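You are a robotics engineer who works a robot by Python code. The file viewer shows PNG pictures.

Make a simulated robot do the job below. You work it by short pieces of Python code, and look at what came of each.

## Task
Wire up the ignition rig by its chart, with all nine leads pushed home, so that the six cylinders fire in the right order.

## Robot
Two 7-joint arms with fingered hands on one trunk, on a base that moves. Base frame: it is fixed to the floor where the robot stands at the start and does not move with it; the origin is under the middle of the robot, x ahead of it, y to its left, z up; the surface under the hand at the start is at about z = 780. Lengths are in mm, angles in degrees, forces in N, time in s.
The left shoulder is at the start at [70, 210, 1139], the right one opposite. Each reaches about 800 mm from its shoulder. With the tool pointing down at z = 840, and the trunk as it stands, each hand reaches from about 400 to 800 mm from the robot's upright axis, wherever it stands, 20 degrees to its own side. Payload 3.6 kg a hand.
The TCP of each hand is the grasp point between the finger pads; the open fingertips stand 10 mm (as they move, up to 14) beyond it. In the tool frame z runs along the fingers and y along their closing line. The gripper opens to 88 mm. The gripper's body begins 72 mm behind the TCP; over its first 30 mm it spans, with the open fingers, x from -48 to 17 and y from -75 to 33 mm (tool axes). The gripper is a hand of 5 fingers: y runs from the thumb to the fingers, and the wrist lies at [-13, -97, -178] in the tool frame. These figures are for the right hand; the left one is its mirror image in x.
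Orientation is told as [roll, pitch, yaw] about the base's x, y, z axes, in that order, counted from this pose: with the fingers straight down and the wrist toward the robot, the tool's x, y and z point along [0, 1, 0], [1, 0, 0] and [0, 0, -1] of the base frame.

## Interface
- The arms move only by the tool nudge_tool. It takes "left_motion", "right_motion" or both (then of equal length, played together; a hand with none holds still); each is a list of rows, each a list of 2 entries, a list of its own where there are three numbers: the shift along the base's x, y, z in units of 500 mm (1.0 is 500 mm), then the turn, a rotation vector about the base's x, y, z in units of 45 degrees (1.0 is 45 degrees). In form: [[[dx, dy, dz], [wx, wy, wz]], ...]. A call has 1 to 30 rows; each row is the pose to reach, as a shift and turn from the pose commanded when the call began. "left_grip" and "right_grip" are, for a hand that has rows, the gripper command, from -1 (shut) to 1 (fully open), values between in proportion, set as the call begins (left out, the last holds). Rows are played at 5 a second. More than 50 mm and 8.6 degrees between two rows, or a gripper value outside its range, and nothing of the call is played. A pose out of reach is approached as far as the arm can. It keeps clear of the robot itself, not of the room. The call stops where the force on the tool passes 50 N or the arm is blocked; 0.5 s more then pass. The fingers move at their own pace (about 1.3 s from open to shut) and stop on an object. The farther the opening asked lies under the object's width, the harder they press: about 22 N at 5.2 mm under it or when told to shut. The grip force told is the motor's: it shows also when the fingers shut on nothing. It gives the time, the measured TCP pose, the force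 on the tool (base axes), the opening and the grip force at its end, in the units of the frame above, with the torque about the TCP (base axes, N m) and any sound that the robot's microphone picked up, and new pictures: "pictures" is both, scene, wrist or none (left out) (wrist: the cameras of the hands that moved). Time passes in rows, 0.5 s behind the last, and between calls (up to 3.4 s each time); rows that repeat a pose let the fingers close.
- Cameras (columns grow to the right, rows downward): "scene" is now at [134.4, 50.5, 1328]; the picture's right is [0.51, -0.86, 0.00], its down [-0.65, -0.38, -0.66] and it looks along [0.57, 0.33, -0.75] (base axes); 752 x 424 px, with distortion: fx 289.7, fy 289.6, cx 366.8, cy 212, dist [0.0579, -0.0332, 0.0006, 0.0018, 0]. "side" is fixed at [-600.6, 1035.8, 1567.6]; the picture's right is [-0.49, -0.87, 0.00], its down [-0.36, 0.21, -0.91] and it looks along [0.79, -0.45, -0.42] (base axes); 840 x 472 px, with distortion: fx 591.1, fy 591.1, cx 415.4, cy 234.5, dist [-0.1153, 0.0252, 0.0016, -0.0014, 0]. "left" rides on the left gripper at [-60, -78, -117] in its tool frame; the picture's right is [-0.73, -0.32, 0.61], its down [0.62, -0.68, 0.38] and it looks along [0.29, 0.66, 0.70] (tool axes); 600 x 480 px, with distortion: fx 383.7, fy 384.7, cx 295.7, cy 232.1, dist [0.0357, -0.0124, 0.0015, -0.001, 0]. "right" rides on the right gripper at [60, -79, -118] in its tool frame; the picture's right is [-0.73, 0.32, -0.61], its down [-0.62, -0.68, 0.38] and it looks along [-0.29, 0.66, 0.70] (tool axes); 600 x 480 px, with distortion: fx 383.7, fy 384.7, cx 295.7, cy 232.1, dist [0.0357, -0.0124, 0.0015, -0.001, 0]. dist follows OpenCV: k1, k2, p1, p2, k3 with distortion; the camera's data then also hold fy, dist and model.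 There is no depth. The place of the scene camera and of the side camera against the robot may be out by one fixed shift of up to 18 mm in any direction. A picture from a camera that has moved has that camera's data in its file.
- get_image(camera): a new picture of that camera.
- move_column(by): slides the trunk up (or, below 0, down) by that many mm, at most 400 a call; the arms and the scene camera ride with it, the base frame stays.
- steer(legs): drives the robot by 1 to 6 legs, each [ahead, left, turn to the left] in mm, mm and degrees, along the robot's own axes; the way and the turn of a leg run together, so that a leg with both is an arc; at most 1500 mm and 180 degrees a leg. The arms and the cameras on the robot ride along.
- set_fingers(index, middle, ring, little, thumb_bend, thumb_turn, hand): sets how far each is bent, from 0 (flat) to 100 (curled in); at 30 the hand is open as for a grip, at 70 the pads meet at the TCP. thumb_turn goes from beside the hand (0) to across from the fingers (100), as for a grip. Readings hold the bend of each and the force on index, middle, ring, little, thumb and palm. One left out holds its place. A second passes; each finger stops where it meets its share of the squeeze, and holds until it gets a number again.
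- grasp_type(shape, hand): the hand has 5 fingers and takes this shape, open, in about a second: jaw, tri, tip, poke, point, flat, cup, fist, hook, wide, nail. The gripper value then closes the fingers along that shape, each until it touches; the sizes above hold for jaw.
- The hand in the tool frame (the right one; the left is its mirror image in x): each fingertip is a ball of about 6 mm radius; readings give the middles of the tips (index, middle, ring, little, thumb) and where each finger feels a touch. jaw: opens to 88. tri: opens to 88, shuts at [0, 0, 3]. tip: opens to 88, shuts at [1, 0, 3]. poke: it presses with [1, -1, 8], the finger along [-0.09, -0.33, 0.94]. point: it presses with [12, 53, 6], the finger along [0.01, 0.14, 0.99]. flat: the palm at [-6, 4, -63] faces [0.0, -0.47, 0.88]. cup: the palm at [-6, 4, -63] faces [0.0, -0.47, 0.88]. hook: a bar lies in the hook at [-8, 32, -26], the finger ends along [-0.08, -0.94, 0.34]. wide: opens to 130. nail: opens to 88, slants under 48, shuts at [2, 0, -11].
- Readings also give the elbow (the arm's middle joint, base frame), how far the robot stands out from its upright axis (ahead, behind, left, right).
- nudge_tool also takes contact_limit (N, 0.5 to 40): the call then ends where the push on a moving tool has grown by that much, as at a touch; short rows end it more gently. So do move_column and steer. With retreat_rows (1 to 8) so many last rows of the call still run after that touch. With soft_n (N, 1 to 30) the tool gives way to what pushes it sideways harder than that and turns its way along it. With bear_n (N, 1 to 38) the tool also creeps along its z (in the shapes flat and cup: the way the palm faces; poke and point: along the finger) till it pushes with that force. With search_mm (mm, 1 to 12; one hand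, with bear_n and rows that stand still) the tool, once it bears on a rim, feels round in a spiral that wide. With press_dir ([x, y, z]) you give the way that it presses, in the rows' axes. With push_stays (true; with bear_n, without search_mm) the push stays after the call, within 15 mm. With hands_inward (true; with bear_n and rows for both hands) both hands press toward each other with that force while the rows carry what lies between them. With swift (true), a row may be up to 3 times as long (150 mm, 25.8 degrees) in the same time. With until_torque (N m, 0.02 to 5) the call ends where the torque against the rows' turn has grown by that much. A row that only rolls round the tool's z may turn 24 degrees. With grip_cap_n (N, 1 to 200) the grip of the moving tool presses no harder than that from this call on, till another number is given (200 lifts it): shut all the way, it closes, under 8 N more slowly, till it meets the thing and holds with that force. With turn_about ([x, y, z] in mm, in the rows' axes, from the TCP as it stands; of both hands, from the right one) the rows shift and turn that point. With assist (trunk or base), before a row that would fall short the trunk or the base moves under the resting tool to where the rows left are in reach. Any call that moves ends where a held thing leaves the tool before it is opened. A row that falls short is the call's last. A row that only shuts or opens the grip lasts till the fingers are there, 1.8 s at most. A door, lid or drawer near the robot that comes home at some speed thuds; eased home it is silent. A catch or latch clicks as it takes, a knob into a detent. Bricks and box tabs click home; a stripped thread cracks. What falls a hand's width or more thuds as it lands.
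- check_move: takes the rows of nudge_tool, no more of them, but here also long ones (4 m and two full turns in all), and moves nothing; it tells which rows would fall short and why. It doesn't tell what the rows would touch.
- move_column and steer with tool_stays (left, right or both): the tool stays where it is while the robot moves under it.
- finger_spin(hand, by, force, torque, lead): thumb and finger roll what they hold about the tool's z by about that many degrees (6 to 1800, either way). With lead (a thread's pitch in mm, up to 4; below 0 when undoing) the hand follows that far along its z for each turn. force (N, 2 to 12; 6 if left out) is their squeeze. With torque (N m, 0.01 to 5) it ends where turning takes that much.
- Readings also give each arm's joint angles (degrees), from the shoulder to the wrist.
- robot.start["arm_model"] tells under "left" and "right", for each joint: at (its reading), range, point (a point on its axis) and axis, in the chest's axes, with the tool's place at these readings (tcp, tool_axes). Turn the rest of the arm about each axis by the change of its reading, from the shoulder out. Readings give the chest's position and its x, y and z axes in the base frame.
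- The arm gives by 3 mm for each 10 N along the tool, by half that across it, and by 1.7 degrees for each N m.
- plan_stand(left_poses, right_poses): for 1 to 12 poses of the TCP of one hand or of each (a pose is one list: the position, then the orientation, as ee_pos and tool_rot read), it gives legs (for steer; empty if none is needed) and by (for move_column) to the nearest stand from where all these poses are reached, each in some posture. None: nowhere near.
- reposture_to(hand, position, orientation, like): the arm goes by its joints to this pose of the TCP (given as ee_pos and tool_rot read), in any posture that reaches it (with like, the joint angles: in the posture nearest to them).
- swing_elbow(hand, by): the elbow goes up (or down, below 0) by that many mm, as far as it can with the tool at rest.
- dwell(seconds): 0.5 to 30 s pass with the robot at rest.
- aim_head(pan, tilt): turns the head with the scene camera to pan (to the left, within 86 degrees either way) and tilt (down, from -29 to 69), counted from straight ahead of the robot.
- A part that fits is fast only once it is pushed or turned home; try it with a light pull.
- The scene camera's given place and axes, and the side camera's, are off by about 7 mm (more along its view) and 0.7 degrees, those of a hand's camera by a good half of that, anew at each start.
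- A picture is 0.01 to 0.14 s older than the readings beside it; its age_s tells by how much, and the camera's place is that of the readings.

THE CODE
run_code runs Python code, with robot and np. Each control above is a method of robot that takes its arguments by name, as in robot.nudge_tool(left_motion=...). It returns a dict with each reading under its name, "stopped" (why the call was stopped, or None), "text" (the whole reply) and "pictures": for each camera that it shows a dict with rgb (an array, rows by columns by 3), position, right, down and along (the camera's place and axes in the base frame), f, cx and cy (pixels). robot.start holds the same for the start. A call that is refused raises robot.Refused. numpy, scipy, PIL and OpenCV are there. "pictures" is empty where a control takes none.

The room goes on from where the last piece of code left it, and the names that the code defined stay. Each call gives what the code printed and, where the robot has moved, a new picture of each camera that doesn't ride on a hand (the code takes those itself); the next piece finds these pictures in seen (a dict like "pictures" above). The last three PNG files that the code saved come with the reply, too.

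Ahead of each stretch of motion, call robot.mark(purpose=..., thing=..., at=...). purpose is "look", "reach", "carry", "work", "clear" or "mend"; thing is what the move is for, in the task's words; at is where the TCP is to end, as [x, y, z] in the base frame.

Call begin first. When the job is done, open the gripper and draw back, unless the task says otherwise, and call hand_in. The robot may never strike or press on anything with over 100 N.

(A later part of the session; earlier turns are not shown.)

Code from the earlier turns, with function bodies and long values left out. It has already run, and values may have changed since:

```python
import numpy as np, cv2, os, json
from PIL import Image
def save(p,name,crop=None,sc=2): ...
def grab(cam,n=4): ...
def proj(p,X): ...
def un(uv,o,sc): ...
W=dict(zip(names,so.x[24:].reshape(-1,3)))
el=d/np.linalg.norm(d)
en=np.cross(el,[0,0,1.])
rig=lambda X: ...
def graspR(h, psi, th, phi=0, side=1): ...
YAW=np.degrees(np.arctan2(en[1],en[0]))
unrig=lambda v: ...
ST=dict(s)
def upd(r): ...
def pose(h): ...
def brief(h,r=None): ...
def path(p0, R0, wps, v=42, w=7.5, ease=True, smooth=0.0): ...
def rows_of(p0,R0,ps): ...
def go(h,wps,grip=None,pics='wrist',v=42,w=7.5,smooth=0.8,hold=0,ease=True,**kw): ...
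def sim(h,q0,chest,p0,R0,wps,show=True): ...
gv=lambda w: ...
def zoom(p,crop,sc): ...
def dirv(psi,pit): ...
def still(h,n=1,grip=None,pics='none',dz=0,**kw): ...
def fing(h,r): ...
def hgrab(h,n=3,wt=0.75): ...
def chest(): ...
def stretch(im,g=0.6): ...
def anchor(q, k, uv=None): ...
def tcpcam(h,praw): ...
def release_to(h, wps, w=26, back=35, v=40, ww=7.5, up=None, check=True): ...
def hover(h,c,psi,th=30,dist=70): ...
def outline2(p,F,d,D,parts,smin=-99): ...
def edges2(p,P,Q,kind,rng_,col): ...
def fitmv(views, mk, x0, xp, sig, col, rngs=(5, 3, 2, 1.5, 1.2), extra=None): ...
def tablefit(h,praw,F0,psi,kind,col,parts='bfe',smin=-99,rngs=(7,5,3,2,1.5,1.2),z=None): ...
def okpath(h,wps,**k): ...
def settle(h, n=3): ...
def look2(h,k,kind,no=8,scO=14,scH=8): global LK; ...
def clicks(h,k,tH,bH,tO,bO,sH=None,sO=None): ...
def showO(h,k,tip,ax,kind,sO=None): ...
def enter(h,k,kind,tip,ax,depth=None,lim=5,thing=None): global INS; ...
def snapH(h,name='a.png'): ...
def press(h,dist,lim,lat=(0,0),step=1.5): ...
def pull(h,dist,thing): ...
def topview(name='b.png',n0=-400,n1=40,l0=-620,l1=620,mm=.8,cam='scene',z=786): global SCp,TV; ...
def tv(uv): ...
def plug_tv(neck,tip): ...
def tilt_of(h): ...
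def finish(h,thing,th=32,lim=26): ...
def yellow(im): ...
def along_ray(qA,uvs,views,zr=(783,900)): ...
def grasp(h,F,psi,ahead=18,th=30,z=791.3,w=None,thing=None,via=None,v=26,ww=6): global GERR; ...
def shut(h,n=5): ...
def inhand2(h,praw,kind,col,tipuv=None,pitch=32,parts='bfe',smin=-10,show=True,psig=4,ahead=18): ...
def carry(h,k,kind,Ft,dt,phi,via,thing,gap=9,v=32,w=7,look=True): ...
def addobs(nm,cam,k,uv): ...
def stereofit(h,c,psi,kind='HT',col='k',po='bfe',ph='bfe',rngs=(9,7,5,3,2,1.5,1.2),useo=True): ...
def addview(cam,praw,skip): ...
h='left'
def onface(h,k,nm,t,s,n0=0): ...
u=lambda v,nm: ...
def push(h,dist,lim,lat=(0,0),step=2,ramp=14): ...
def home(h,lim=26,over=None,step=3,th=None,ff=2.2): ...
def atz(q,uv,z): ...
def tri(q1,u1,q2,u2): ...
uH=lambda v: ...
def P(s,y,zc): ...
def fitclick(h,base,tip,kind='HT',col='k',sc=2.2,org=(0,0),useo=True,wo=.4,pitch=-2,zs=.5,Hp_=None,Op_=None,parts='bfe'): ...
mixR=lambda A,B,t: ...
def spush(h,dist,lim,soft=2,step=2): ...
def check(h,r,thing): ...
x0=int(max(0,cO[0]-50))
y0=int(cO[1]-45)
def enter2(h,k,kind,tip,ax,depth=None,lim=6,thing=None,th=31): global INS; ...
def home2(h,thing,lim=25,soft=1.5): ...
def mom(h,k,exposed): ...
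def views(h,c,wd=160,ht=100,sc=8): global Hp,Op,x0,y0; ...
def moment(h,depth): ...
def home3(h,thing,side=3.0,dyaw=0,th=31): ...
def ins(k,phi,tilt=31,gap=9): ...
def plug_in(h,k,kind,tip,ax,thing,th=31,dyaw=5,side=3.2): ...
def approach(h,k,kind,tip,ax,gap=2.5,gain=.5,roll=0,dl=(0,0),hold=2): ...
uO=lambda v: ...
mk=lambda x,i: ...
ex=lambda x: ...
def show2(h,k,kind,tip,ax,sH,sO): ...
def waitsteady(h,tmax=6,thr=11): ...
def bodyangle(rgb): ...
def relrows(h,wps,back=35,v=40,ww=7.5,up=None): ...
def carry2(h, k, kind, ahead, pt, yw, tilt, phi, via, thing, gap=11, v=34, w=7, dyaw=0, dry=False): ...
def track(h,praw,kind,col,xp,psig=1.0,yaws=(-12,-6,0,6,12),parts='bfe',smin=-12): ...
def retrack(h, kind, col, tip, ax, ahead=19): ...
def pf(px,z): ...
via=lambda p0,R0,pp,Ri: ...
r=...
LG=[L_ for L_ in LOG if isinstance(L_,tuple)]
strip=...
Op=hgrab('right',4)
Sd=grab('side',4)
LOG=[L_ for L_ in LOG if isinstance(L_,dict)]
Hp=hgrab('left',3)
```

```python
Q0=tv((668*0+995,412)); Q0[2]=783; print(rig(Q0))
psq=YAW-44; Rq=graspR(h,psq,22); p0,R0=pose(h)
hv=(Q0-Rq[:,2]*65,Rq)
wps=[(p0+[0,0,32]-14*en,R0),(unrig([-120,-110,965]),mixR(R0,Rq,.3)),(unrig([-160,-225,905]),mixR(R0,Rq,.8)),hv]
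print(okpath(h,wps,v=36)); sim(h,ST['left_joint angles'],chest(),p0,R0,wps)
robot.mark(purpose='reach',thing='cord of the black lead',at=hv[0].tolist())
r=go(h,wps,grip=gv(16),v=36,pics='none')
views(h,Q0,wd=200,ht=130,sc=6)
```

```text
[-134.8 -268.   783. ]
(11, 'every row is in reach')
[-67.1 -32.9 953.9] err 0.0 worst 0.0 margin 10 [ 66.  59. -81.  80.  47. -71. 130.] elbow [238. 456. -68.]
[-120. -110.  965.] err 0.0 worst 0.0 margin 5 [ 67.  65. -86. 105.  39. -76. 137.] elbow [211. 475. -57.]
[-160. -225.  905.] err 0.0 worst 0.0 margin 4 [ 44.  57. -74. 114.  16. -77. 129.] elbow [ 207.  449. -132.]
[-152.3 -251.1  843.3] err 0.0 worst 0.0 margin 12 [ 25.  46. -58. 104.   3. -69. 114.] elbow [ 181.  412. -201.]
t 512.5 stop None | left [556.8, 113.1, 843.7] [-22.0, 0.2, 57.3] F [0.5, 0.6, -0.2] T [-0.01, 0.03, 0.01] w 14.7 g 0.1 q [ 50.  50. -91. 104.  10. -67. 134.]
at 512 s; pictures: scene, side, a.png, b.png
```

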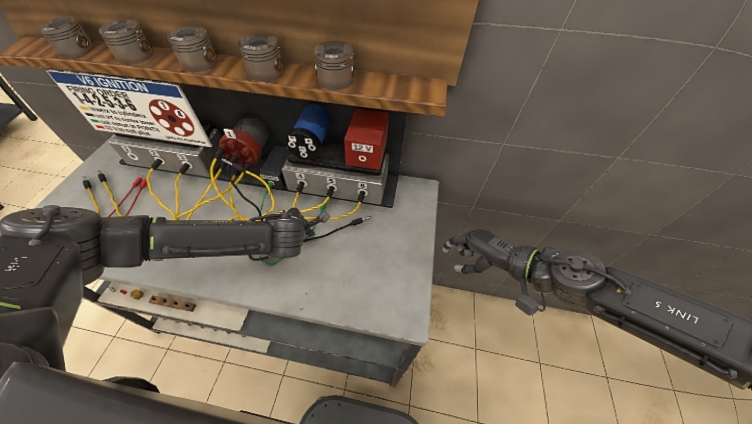

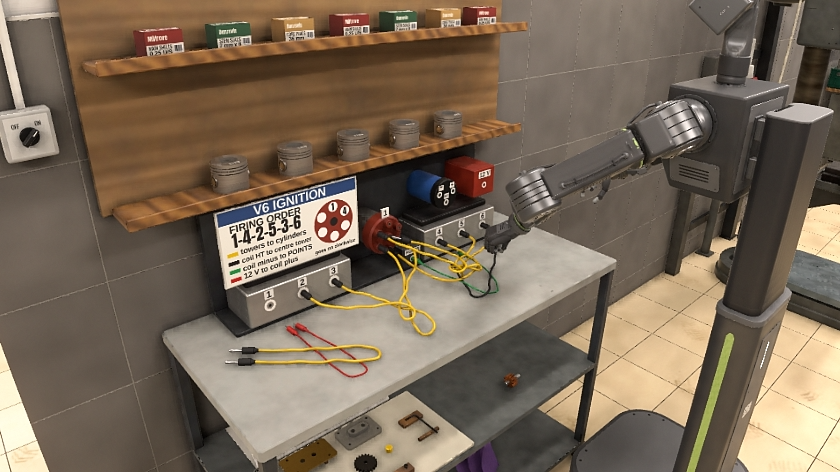

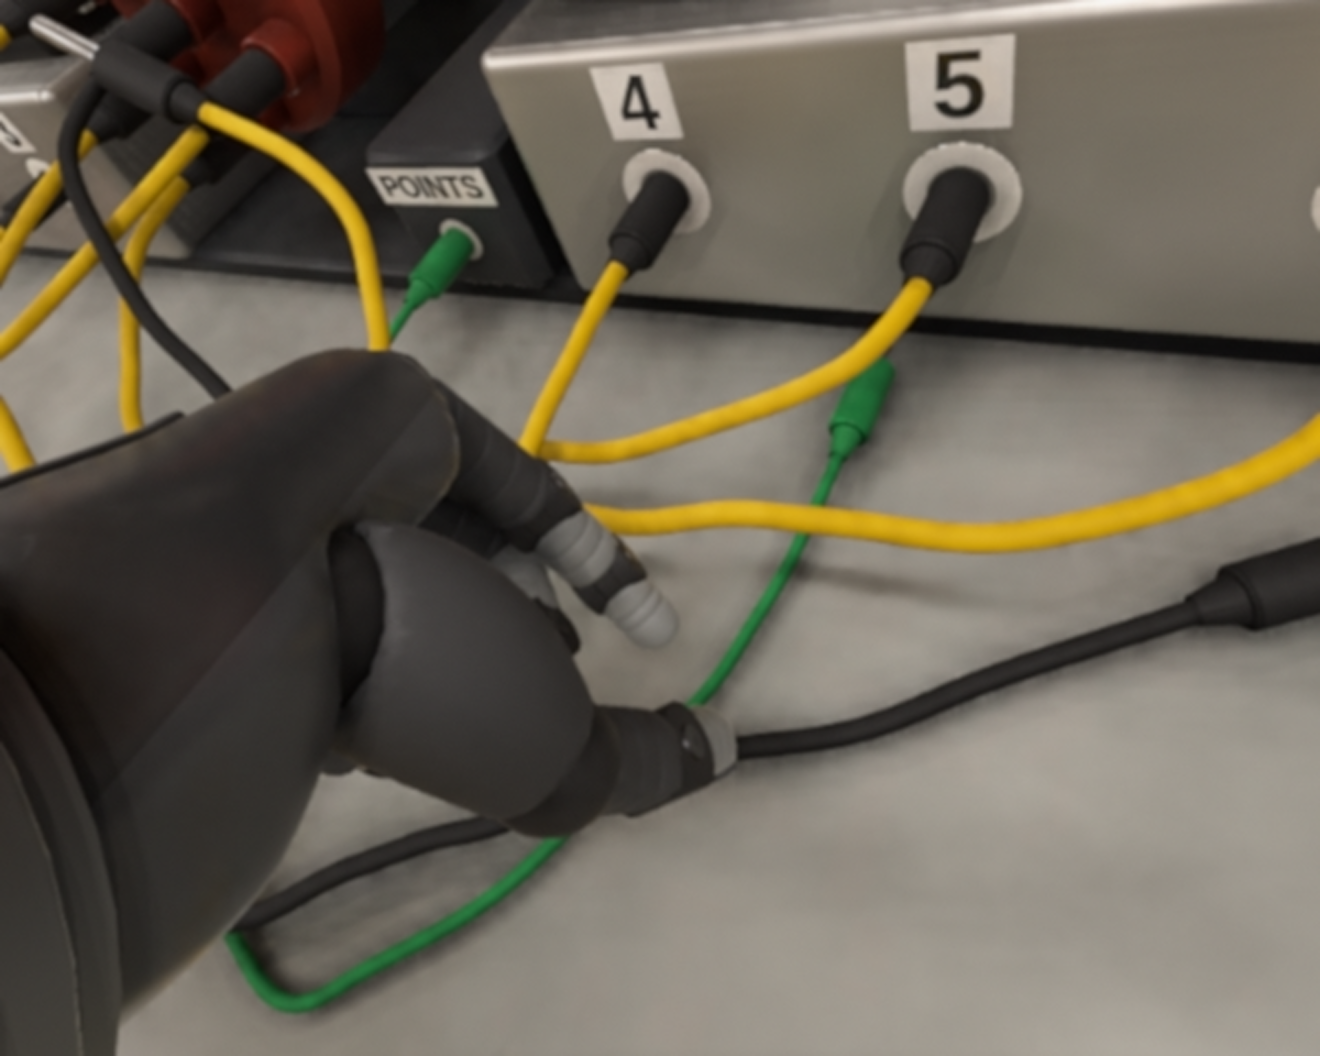

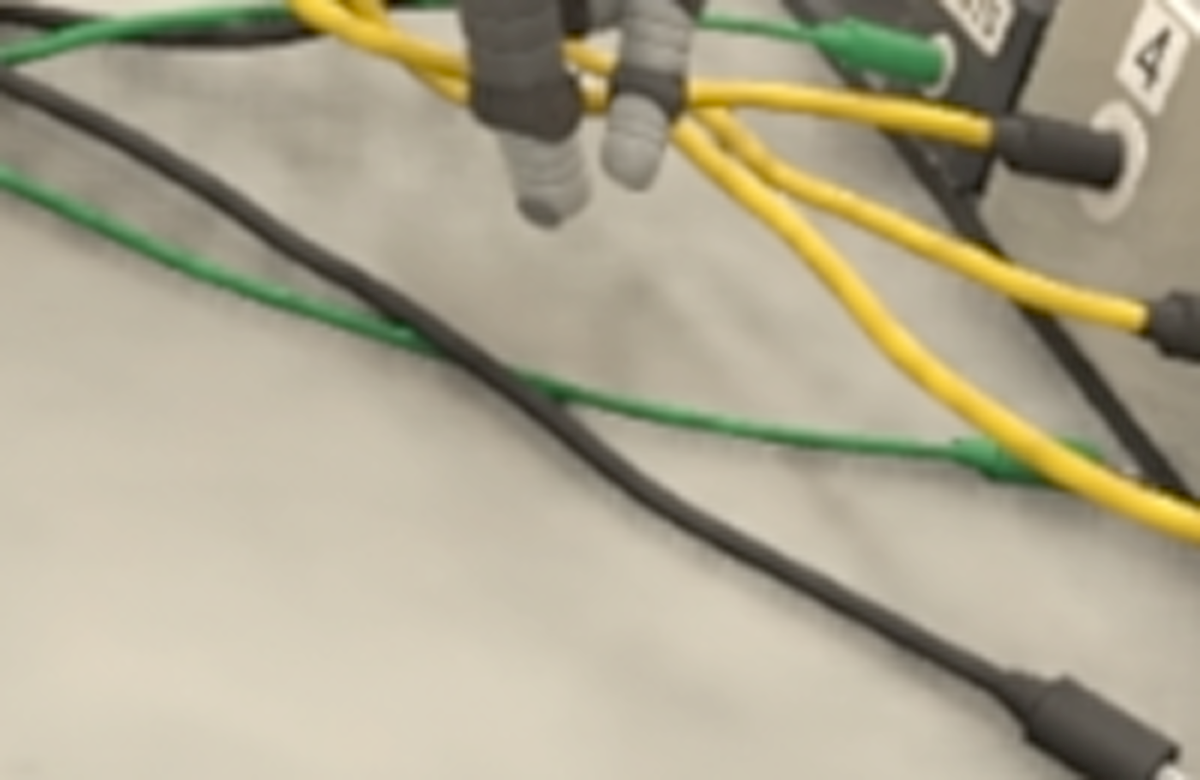

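```python
qH=tcpcam(h,Hp); qO=tcpcam('right',Op)
def oncurve(qa,ua,qb,poly,zs=np.arange(780,900,.5)):
    poly=np.array(poly,float); dense=np.vstack([np.linspace(poly[i],poly[i+1],30) for i in range(len(poly)-1)])
    best=min(((np.min(np.linalg.norm(dense-proj(qb,atz(qa,ua,z))[0],axis=1)),z) for z in zs)); return rig(atz(qa,ua,best[1])),round(best[0],1)
polyD=[un(p,(x0,y0),6) for p in [(680,130),(790,222),(850,295),(910,360),(1000,425),(1100,485),(1200,528)]]
for p in [(600,518),(740,513),(860,524),(1000,538),(1150,510),(1300,445)]: print('D',oncurve(qH,un(p,(0,0),2.2),qO,polyD))
for p in [(745,746),(800,742),(870,727),(930,703),(1000,676),(1100,642),(1190,612)]: print('black',rig(atz(qH,un(p,(0,0),2.2),783.5)))
for p in [(700,698),(760,612),(838,460),(880,362)]: print('green',rig(atz(qH,un(p,(0,0),2.2),783)))
```

```text
D (array([-121.8, -220. ,  839.5]), np.float64(0.1))
D (array([-113.5, -252.1,  840.5]), np.float64(0.2))
D (array([-111. , -277.6,  841.5]), np.float64(0.1))
D (array([-108.1, -303.3,  841.5]), np.float64(0.1))
D (array([ -94.3, -325.9,  839. ]), np.float64(0.1))
D (array([ -73.7, -346.7,  838. ]), np.float64(0.2))
black [-144.1 -252.5  783.5]
black [-138.7 -264.9  783.5]
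black [-129.7 -279.5  783.5]
black [-119.5 -290.9  783.5]
black [-107.9 -304.   783.5]
black [ -92.8 -322.7  783.5]
black [ -79.7 -339.1  783.5]
green [-135.9 -236.1  783. ]
green [-107.6 -242.1  783. ]
green [ -52.3 -246.   783. ]
green [ -10.9 -246.2  783. ]
at 512 s; pictures: none, as the robot has not moved
```

```python
Q0=unrig([-130.2,-278.8,783.5]); psq=YAW-33; Rq=graspR(h,psq,31); p0,R0=pose(h)
tq=Q0-Rq@np.array([-.4,0,3.]); tq[2]=790.2; dq=dirv(psq,0)
wps=[(tq+[0,0,26]-16*dq,Rq),(tq+[0,0,5]-2*dq,Rq)]
Q1=tq-105*en+8*el
sim(h,ST['left_joint angles'],chest(),p0,R0,wps+[(tq,Rq),(Q1,graspR(h,YAW-40,28))])
robot.mark(purpose='reach',thing='cord of the black lead',at=tq.tolist())
ps=path(p0,R0,wps,v=20,w=6,smooth=.6)+[(tq+[0,0,2],Rq),(tq,Rq),(tq,Rq)]
rows=rows_of(p0,R0,ps); ck=robot.check_move(left_motion=rows)['text']; print(len(rows),ck[:30])
if ck.startswith('every'):
    r=upd(robot.nudge_tool(left_motion=rows,left_grip=gv(16))); brief(h); fing(h,r); print('err',tq-pose(h)[0])
    r=still(h,3,grip=-1,grip_cap_n=10); fing(h,r)
views(h,Q0,wd=160,ht=100,sc=8)
```

```text
[-145.2 -269.1  816.2] err 0.0 worst 0.0 margin 15 [ 10.  30. -39.  97. -15. -66. 116.] elbow [ 138.  345. -267.]
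[-133.5 -276.7  795.2] err 0.0 worst 0.0 margin 22 [  5.  17. -26.  90. -21. -59. 105.] elbow [ 122.  287. -293.]
[-131.8 -277.8  790.2] err 0.0 worst 0.0 margin 26 [  3.  11. -19.  89. -24. -55.  98.] elbow [ 113.  259. -300.]
[-236.8 -269.8  790.2] err 0.0 worst 0.0 margin 28 [-17.  13. -13. 108. -22. -53.  87.] elbow [  10.  271. -295.]
8 every row is in reach
left fin
t 514.2 stop None | left [584.3, 92.7, 790.4] [-31.0, -0.1, 68.6] F [-0.2, 0.5, 0.9] T [-0.04, 0.0, 0.02] w 14.8 g 0.0 q [ 43.  39. -90.  89.  -1. -67. 152.]
tips [-0.1, 12.8, 2.4] [0.4, -15.7, 2.9] ff [0.0, 0.0, 0.1, 0.1, 1.1, 0.0] touch [None, None, None, None, [4.7, -15.2, 9.3]] []
err [-1.5  0.  -0.2]
t 516.1 stop None | left [583.6, 93.3, 792.3] [-31.0, -0.1, 68.5] F [0.5, -1.4, 2.8] T [-0.01, -0.06, 0.0] w 0.1 g 9.8 q [ 43.  39. -90.  89.  -1. -67. 152.]
tips [-1.9, 3.0, 3.6] [-0.1, -5.7, 4.6] ff [0.0, 0.0, 0.0, 0.0, 0.0, 0.0] touch None []
at 516 s; pictures: scene, side, a.png, b.png
```

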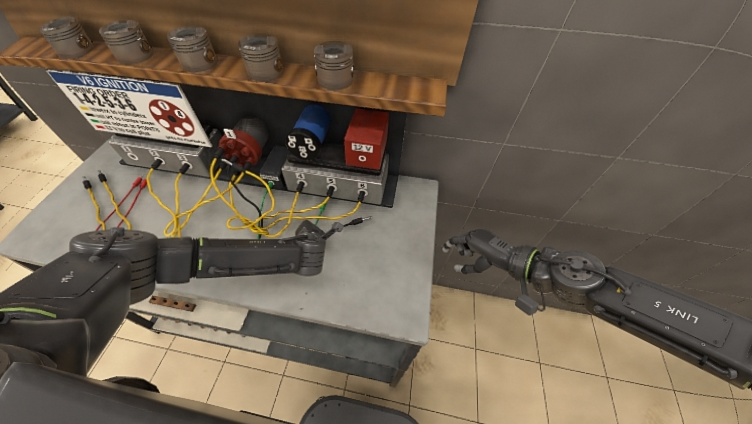

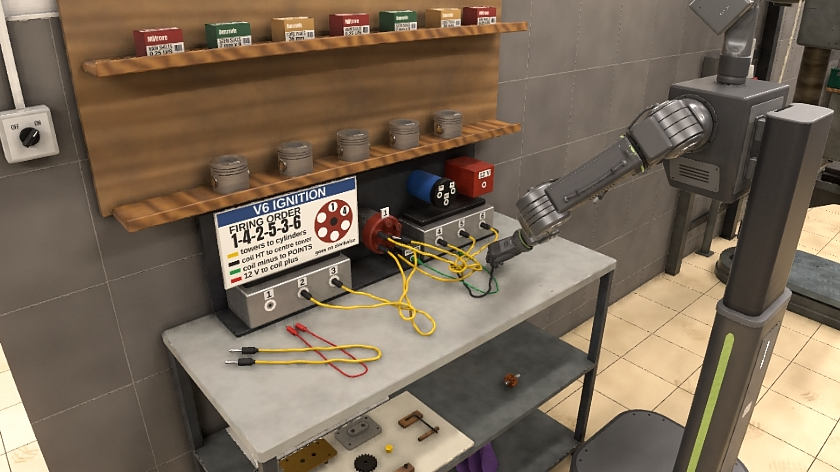

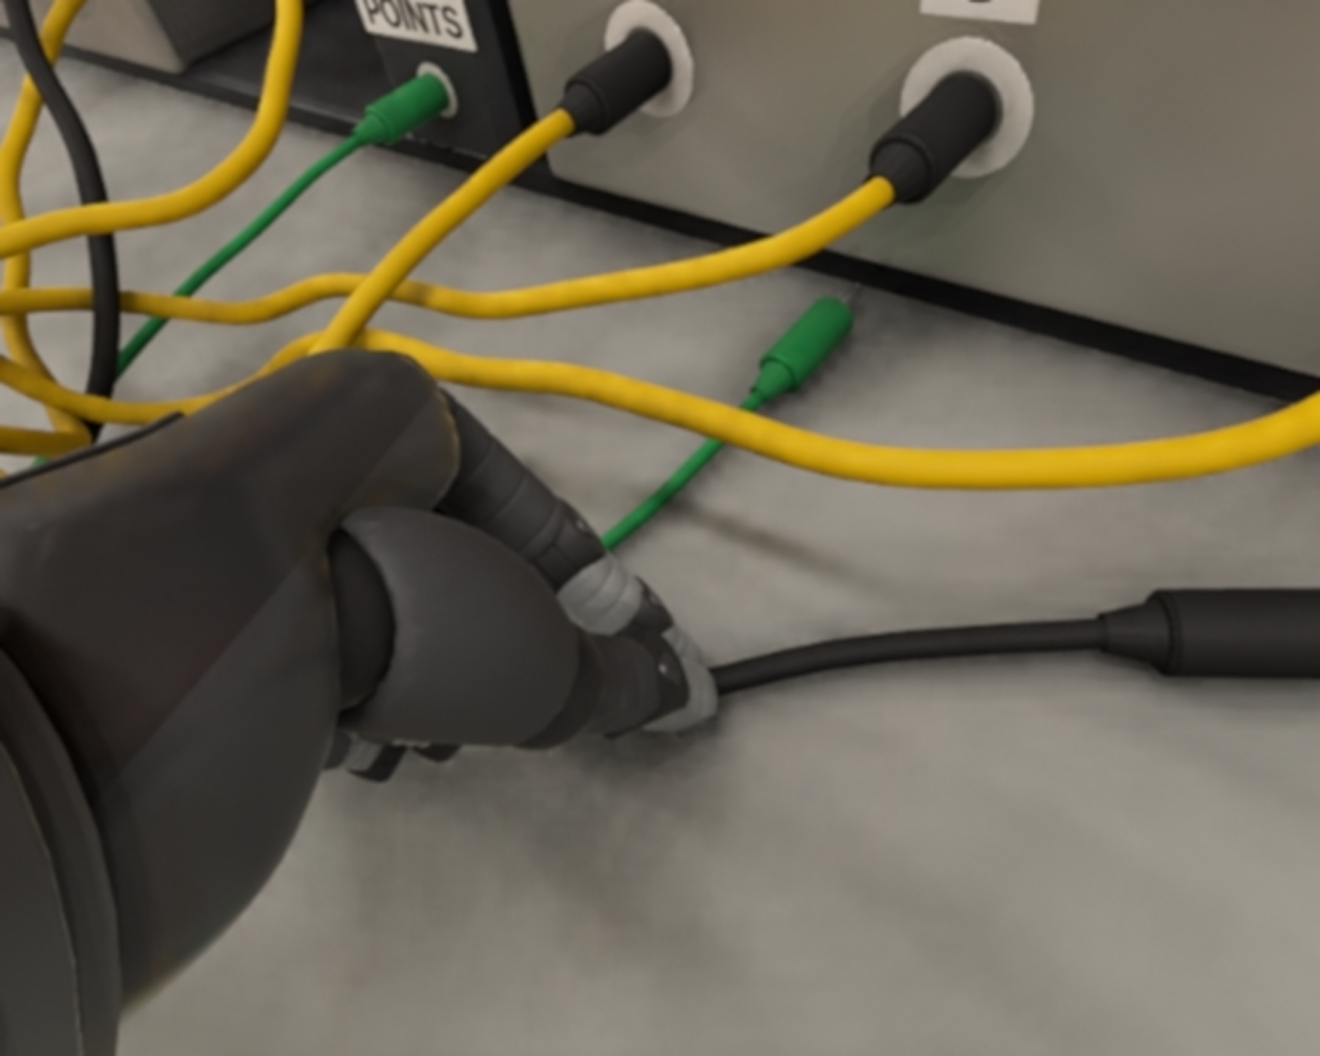

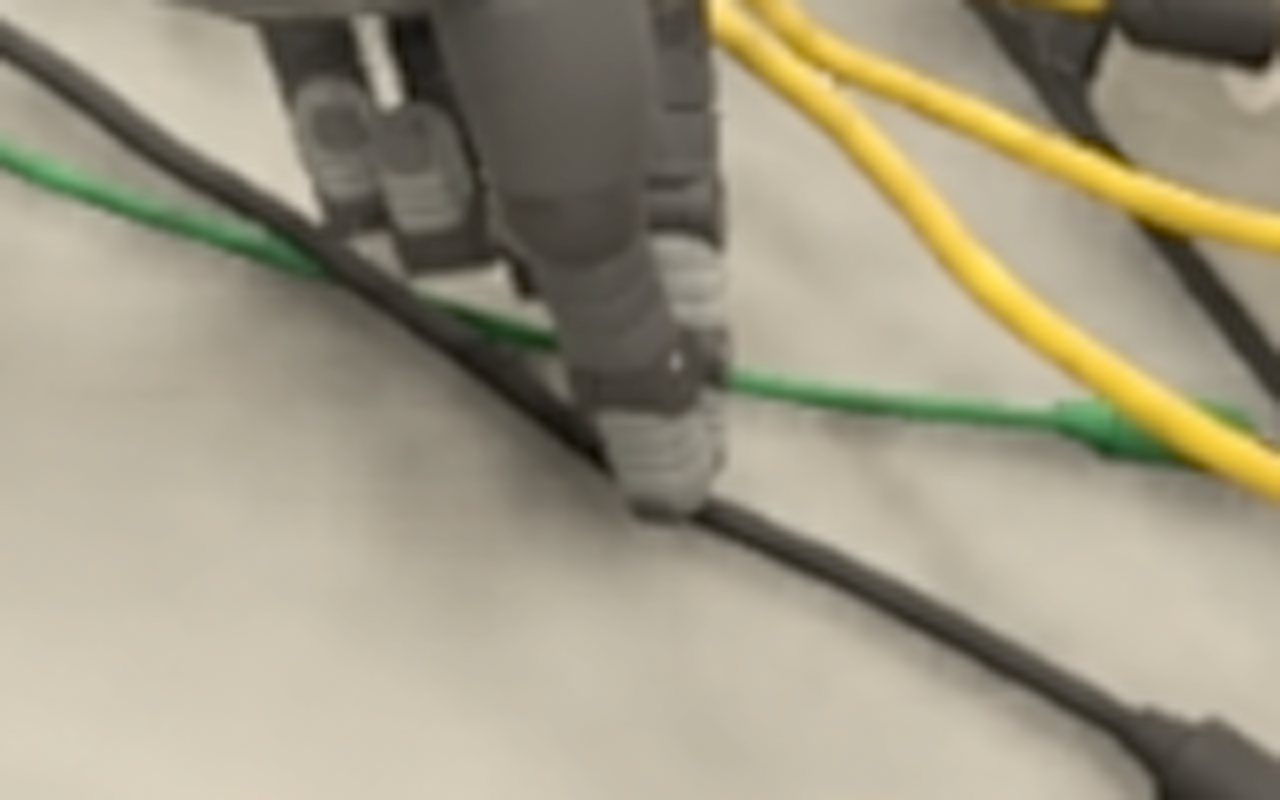

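```python
p0,R0=pose(h); Q1=p0-105*en+10*el+[0,0,-1.0]
robot.mark(purpose='work',thing='cord of the black lead',at=Q1.tolist())
ps=path(p0+[0,0,-1.0],R0,[(Q1,graspR(h,YAW-36,31))],v=16,w=3)
r=upd(robot.nudge_tool(left_motion=rows_of(p0,R0,ps))); brief(h); fing(h,r)
views(h,unrig([-150,-310,788]),wd=220,ht=140,sc=6)
```

```text
t 518.2 stop None | left [480.2, 81.7, 792.7] [-31.0, 0.0, 65.6] F [1.5, 0.8, 3.6] T [-0.03, -0.03, 0.0] w 0.1 g 10.3 q [ 22.  48. -76. 107. -16. -72. 148.]
tips [-1.9, 3.0, 3.6] [0.3, -4.0, 4.7] ff [0.0, 0.1, 0.1, 0.0, 0.0, 0.0] touch None []
at 518 s; pictures: scene, side, a.png, b.png
```

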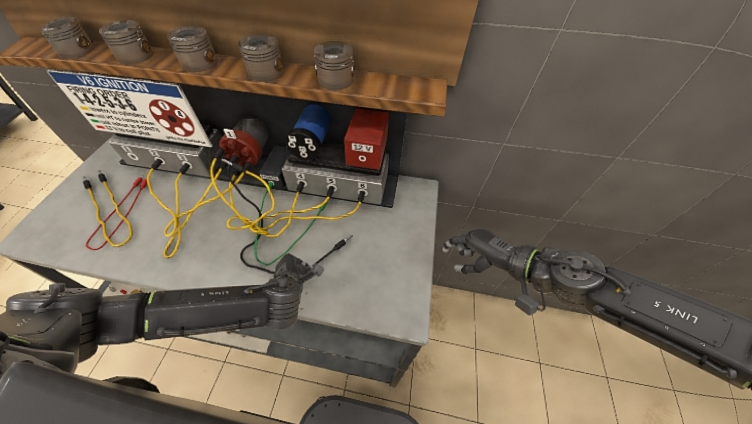

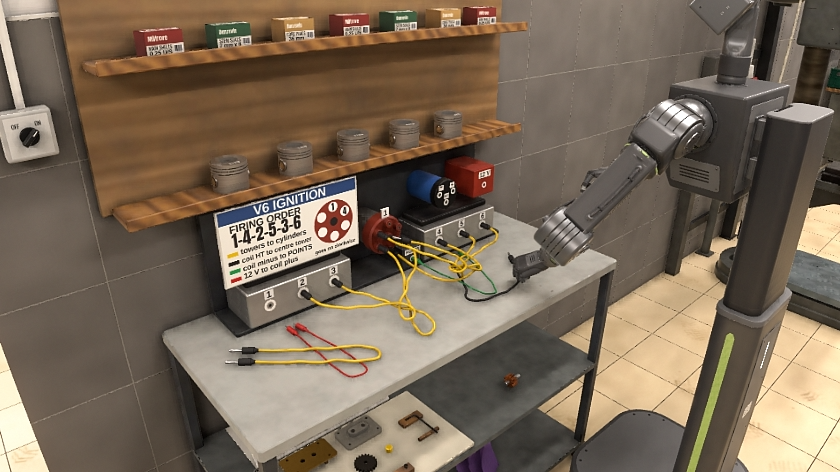

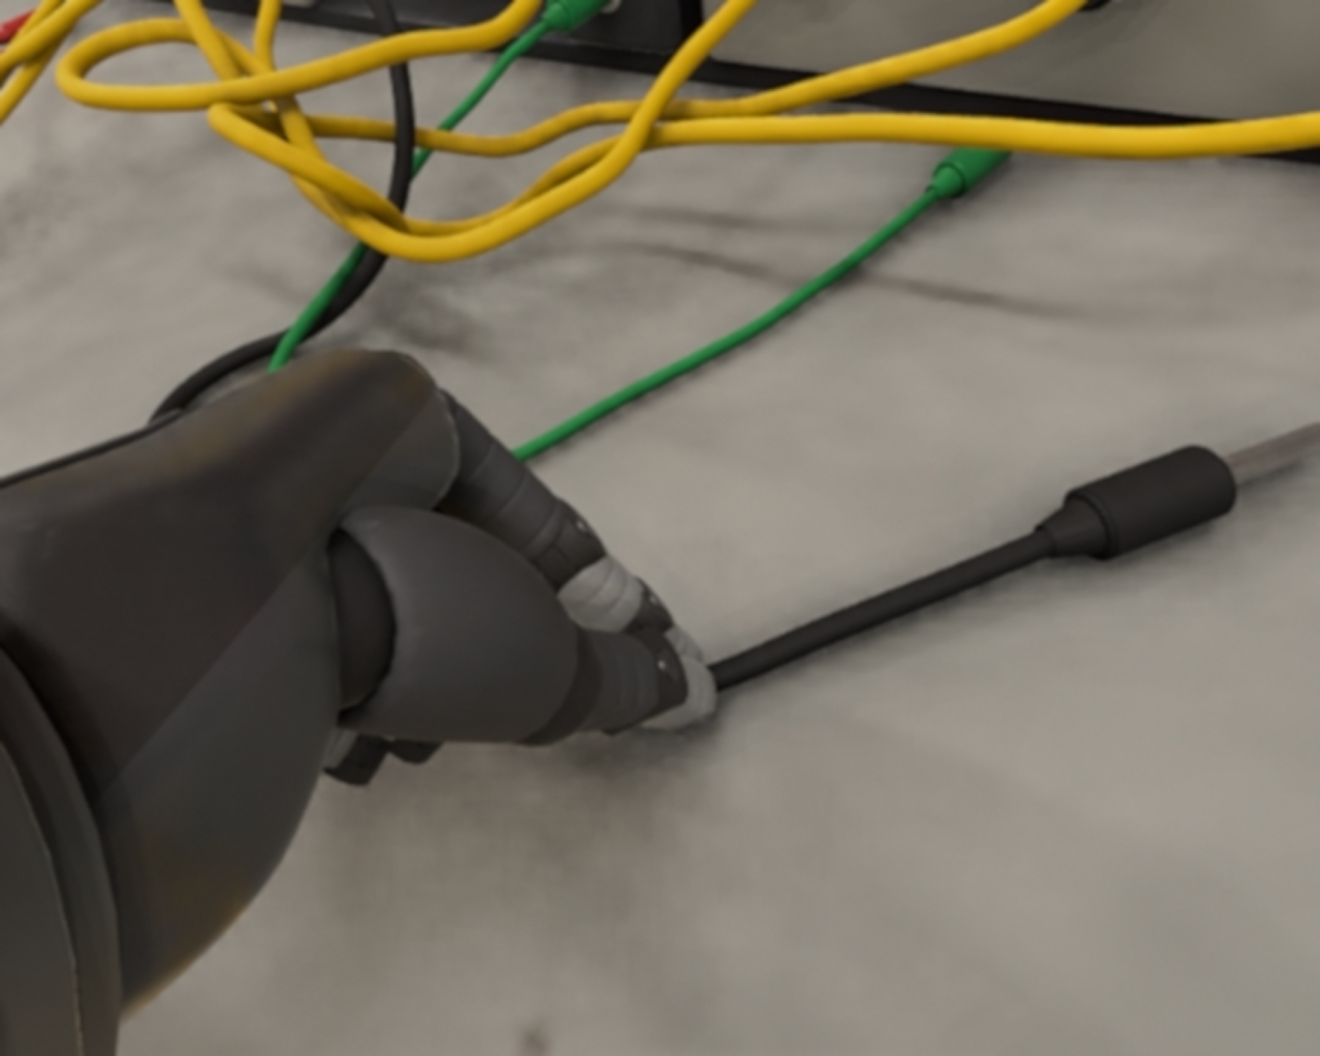

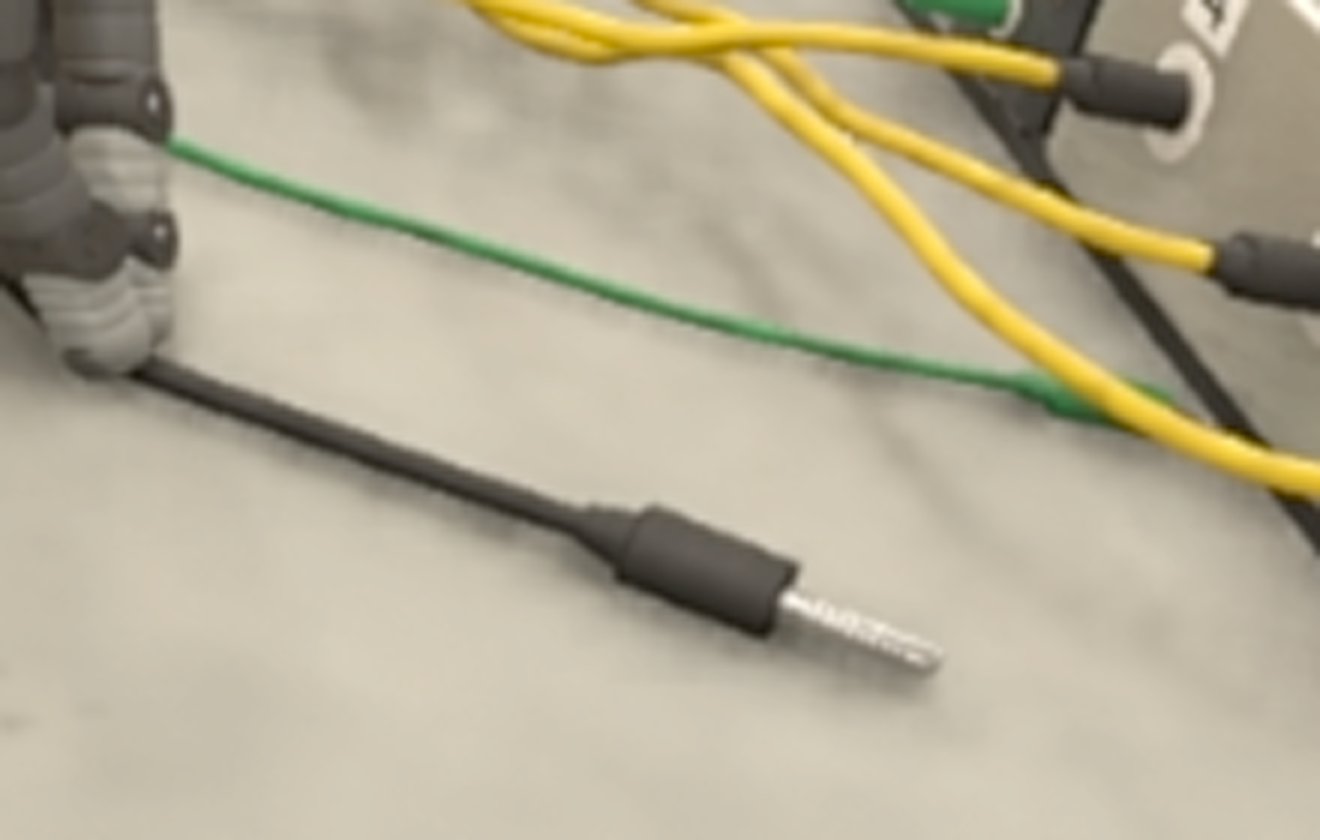

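```python
qH=tcpcam(h,Hp); a_=atz(qH,un((1040,542),(0,0),2.2),786); b_=atz(qH,un((1228,468),(0,0),2.2),789)
dd=b_-a_; psi=np.degrees(np.arctan2(dd[1],dd[0])); c=a_+20*dirv(psi,0); c[2]=788; print(rig(c),psi-YAW)
TH=27; hv=hover(h,c,psi,th=TH,dist=48); p0,R0=pose(h)
wps=[(p0+[0,0,14],R0),hv]
q=sim(h,ST['left_joint angles'],chest(),p0,R0,wps+[(c+[0,0,3],hv[1])])
for ph in (18,28):
    Ri=graspR(h,YAW,24,-ph); Rh=graspR(h,YAW+5,32,-ph)
    sim(h,q,chest(),c+[0,0,3],hv[1],[(unrig([-190,-280,860]),graspR(h,psi,30,-10)),(unrig([-170,-215,945]),graspR(h,YAW-10,28,-ph)),(W['HT']-58*en,Ri),(W['HT']-12*en,Rh)])
robot.mark(purpose='reach',thing='free plug of the black lead',at=hv[0].tolist())
r=go(h,wps,grip=gv(26),v=20,pics='none',hold=1)
views(h,c)
```

```text
[-152.  -328.4  788. ] -37.636040226819404
[-234.5 -268.   806.7] err 0.0 worst 0.0 margin 15 [ -4.  37. -40. 110. -21. -66. 123.] elbow [  74.  378. -257.]
[-169.3 -315.1  830.8] err 0.0 worst 0.0 margin 16 [ -2.   6. -18. 103. -25. -65.  86.] elbow [  83.  234. -306.]
[-152.  -328.4  791. ] err 0.0 worst 0.0 margin 23 [  1.   4. -19.  91. -29. -58.  90.] elbow [ 101.  220. -306.]
[-190. -280.  860.] err 0.0 worst 0.0 margin 10 [ -6.  11.  -9. 113.  -6. -71.  79.] elbow [  67.  261. -303.]
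[-170. -215.  945.] err 69.8 worst 69.8 margin 0 [ 14. -23.  23. 118. -31. -81.  58.] elbow [ 162.  100. -272.]
[ -57.9 -204.8  951.8] err 3.2 worst 58.8 margin 0 [ 37. -23.  32.  87. -46. -81.  71.] elbow [ 263.  104. -214.]
[ -11.9 -204.8  951.8] err 0.0 worst 0.0 margin 4 [ 38. -16.  23.  77. -42. -77.  91.] elbow [ 273.  136. -218.]
[-190. -280.  860.] err 0.0 worst 0.0 margin 10 [ -6.  11.  -9. 113.  -6. -71.  79.] elbow [  67.  261. -303.]
[-170. -215.  945.] err 0.0 worst 82.5 margin 0 [ 31.  58. -48. 117.  37. -81. 144.] elbow [ 177.  458. -144.]
[ -57.9 -204.8  951.8] err 0.0 worst 0.0 margin 8 [ 68.  48. -84.  87.  55. -73. 148.] elbow [280. 418. -79.]
[ -11.9 -204.8  951.8] err 0.0 worst 0.0 margin 7 [ 62.  41. -73.  78.  43. -74. 153.] elbow [ 294.  388. -108.]
t 520.1 stop None | left [552.6, 49.5, 827.6] [-27.0, 0.2, 64.0] F [-0.8, 0.6, -0.1] T [-0.01, 0.01, -0.01] w 23.7 g 0.0 q [ 32.  39. -74. 103.  -4. -78. 135.]
at 520 s; pictures: scene, side, a.png, b.png
```

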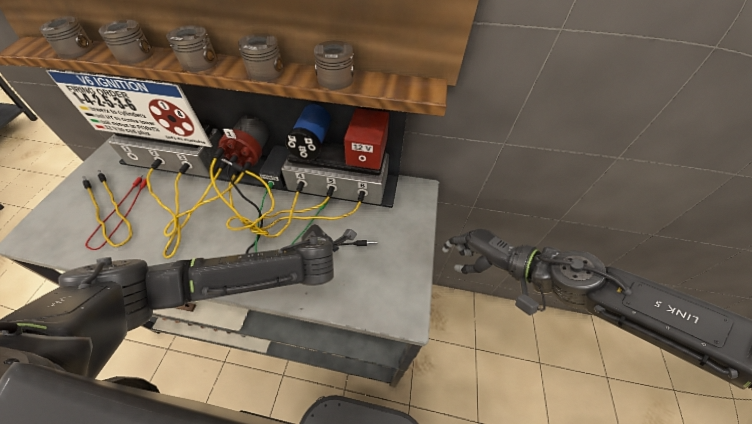

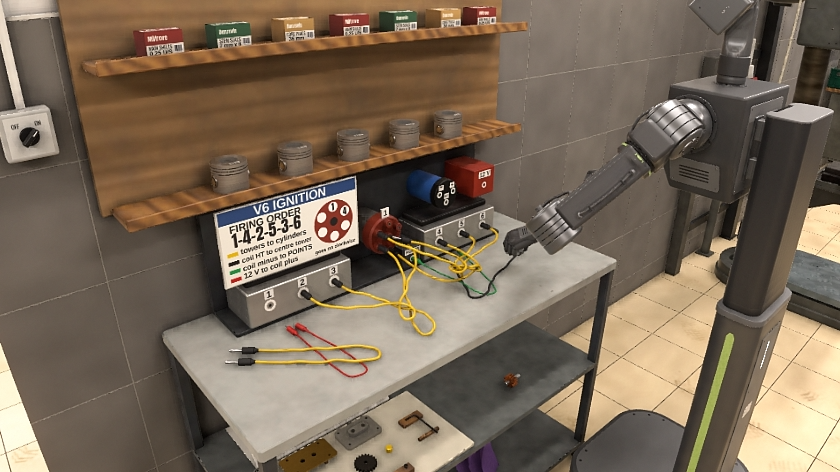

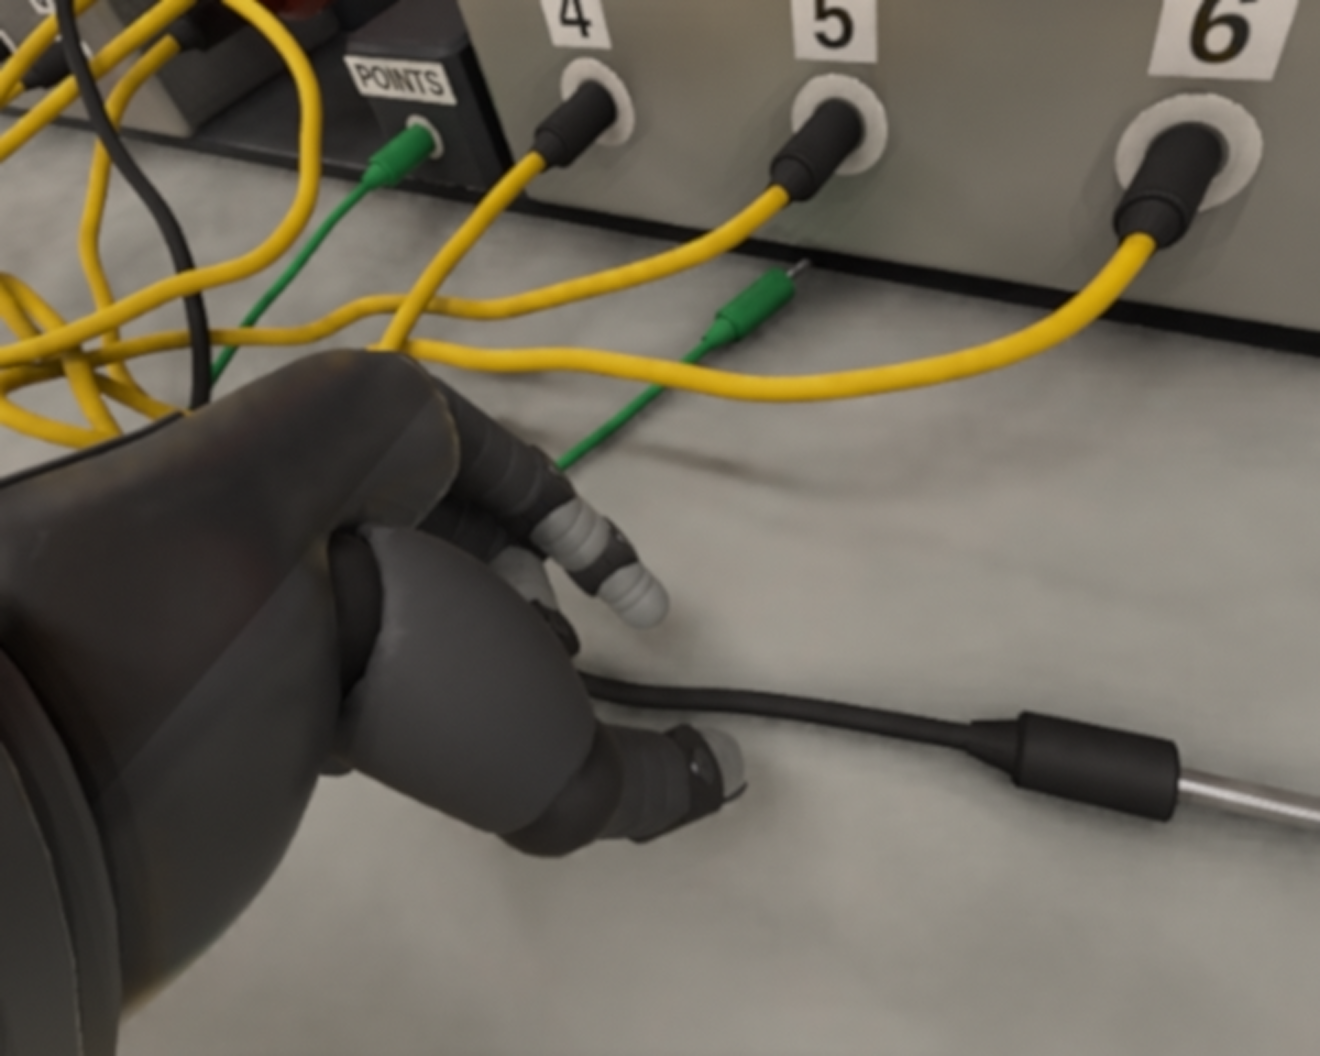

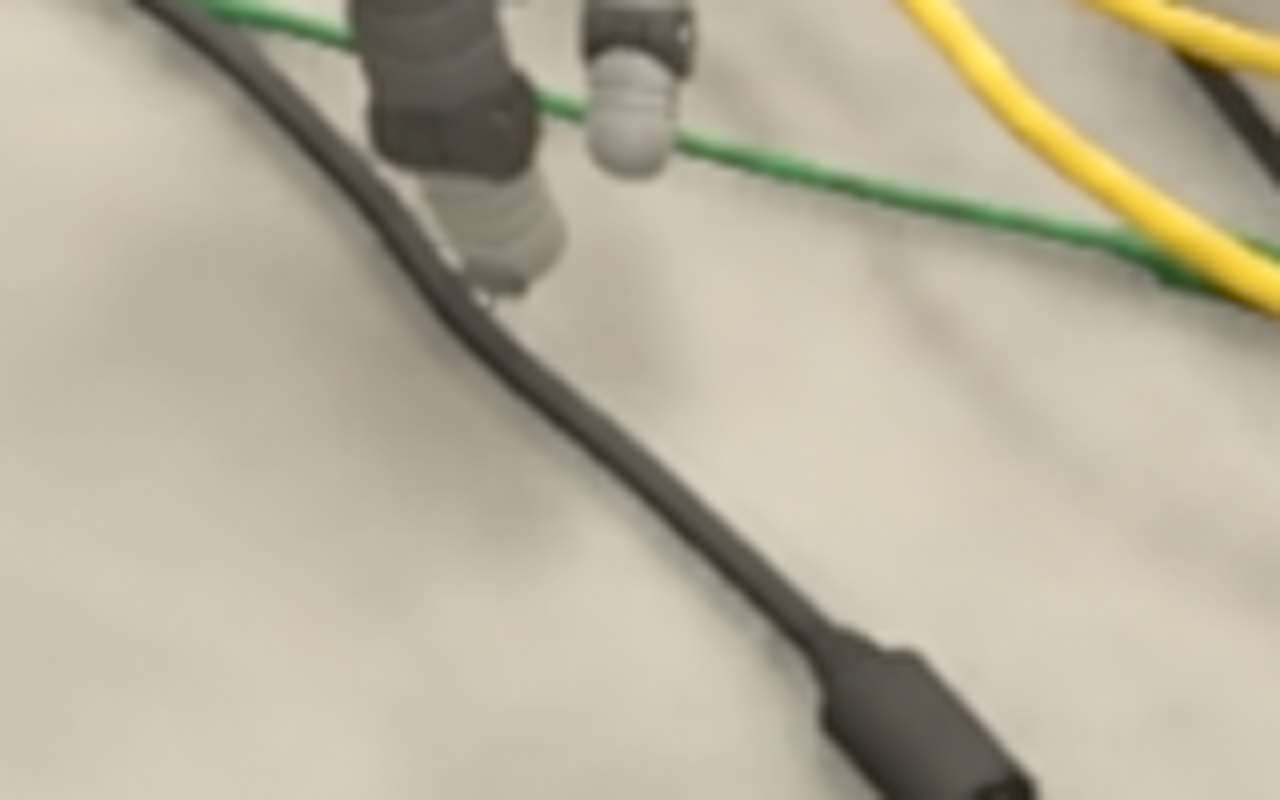

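```python
x=fitclick(h,(1180,782),(1352,816),'HT','k',useo=False,pitch=0)
F=x[:3]; psi=x[3]; TH=28; Rg=graspR(h,psi,TH); pg=F-19*dirv(psi,0); pg[2]=791
def ckpath(h,p0,R0,wps,**k):
    pc,Rc=pose(h); ps=path(pc,Rc,[(p0,R0)]+wps,v=140,w=25,smooth=0,ease=False); rows=rows_of(pc,Rc,ps)
    return len(rows),robot.check_move(**{h+'_motion':rows[:30]})['text'].split('\n')[0][:300]
for ph in (28,34):
    Ri=graspR(h,YAW,24,-ph); Rh=graspR(h,YAW+3,32,-ph)
    wps=[(unrig([-190,-340,850]),graspR(h,psi+5,29,-10)),(unrig([-180,-260,930]),graspR(h,YAW-40,28,-ph)),(unrig([-125,-210,950]),graspR(h,YAW-12,26,-ph)),(W['HT']-58*en,Ri),(W['HT']-12*en,Rh)]
    print(ph,ckpath(h,pg,Rg,wps))
    sim(h,[46,48,-100,104,-1,-27,100],chest(),pg,Rg,wps)
```

```text
plug front [-130.  -399.   786.8] psi rig -76.4 pitch 0.3 rms 0.24
28 (6, 'every row is in reach')
[-190. -340.  850.] err 0.0 worst 0.0 margin 31 [ 27.  48. -61. 107.  22. -50.  94.] elbow [ 183.  418. -194.]
[-180. -260.  930.] err 0.0 worst 0.0 margin 17 [ 40.  61. -62. 114.  46. -64. 119.] elbow [ 189.  465. -120.]
[-125. -210.  950.] err 0.0 worst 0.0 margin 9 [ 57.  59. -75. 106.  49. -72. 144.] elbow [225. 458. -90.]
[ -57.9 -204.8  951.8] err 0.0 worst 0.0 margin 9 [ 69.  48. -85.  87.  55. -72. 148.] elbow [280. 419. -76.]
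[ -11.9 -204.8  951.8] err 0.0 worst 0.0 margin 8 [ 62.  41. -74.  78.  44. -73. 152.] elbow [ 292.  391. -107.]
34 (6, 'every row is in reach')
[-190. -340.  850.] err 0.0 worst 0.0 margin 31 [ 27.  48. -61. 107.  22. -50.  94.] elbow [ 183.  418. -194.]
[-180. -260.  930.] err 0.0 worst 0.0 margin 20 [ 43.  62. -64. 111.  55. -61. 116.] elbow [ 192.  468. -111.]
[-125. -210.  950.] err 0.0 worst 0.0 margin 14 [ 55.  61. -72. 104.  54. -67. 140.] elbow [217. 462. -91.]
[ -57.9 -204.8  951.8] err 0.0 worst 0.0 margin 12 [ 66.  50. -80.  87.  59. -69. 145.] elbow [270. 425. -83.]
[ -11.9 -204.8  951.8] err 0.0 worst 0.0 margin 12 [ 60.  43. -69.  78.  47. -69. 149.] elbow [ 284.  397. -113.]
at 520 s; pictures: scene, side, a.png
```

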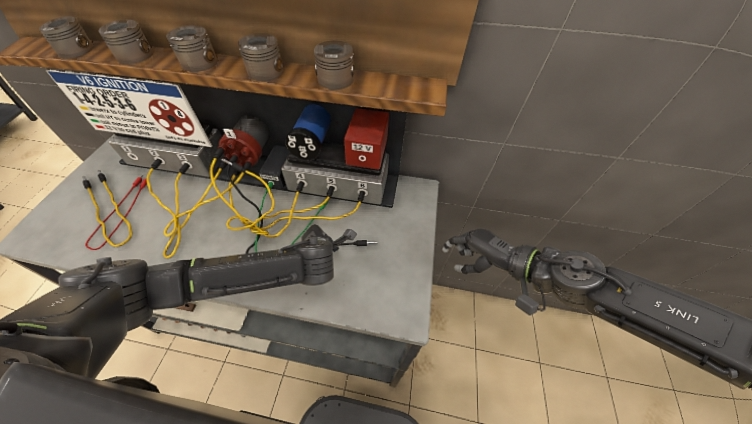

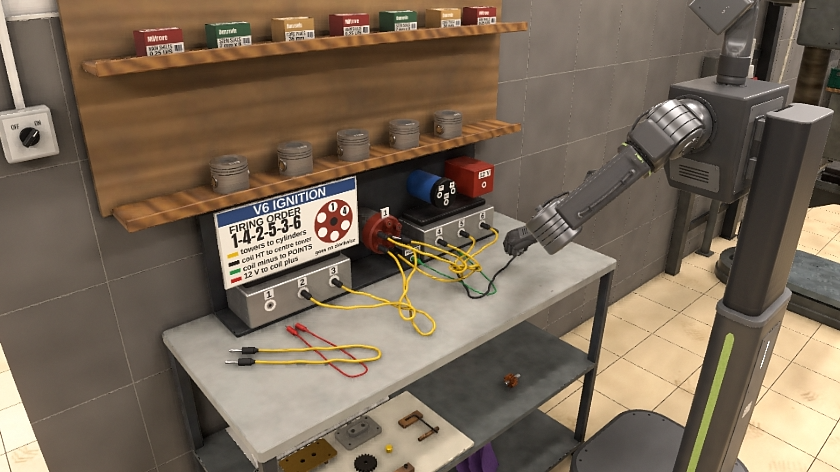

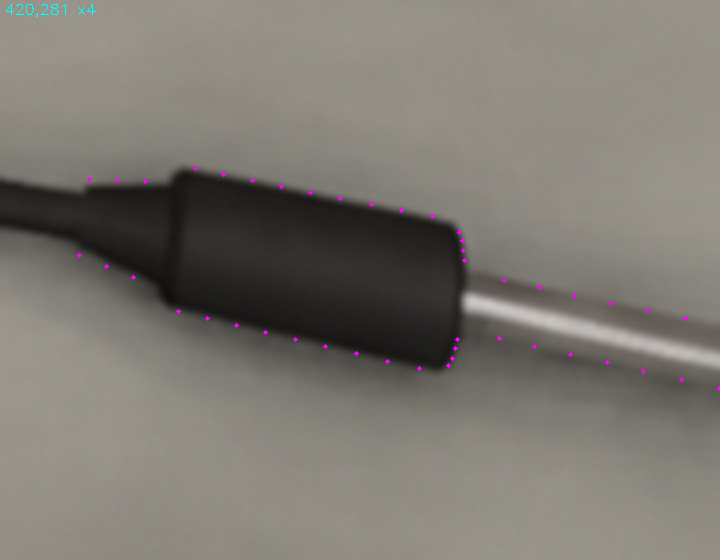

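```python
tg=grasp(h,F,psi,ahead=19,th=TH,z=791.0,thing='free plug of the black lead',w=26,v=22,ww=6)
r=still(h,4,grip=-1,grip_cap_n=12); fing(h,r)
Hp=hgrab(h,2)
Ft,dt,im=inhand2(h,Hp,'HT','k',psig=2,ahead=19,pitch=TH)
Image.fromarray(im).save('a.png') if isinstance(im,np.ndarray) else im.save('a.png')
```

```text
t 522.8 stop None | left [598.3, -6.7, 791.5] [-27.8, 0.0, 24.9] F [0.7, 0.5, 3.1] T [0.0, 0.06, 0.04] w 23.8 g 0.1 q [ 40.  36. -82.  86.   4. -37. 109.]
tips [0.0, 19.2, 4.0] [-0.2, -18.9, 3.1] ff [0.0, 0.0, 0.0, 0.0, 2.0, 0.0] touch [None, None, None, None, [4.5, -20.4, 9.9]] []
err [ 1.4 -0.3 -0.5]
t 524.2 stop None | left [598.1, -6.8, 791.3] [-27.8, 0.1, 24.9] F [0.4, 0.2, 1.5] T [0.03, 0.07, -0.02] w 7.8 g 5.4 q [ 40.  36. -82.  87.   4. -37. 109.]
tips [-0.4, 10.9, 3.9] [-1.6, -12.0, 3.1] ff [5.5, 0.0, 0.0, 0.0, 7.0, 0.1] touch [[0.4, 6.7, 4.0], None, None, None, [-0.4, -8.5, 4.1]] []
in hand: ahead,y,up,pitch,yaw [19.4 -0.  -2.2 29.7  2. ] score 25.7 rms 0.13 sd [0.1 0.4 0.6 1.4 0.9] tip [-42.4   1.8  29. ]
at 524 s; pictures: scene, side, a.png
```

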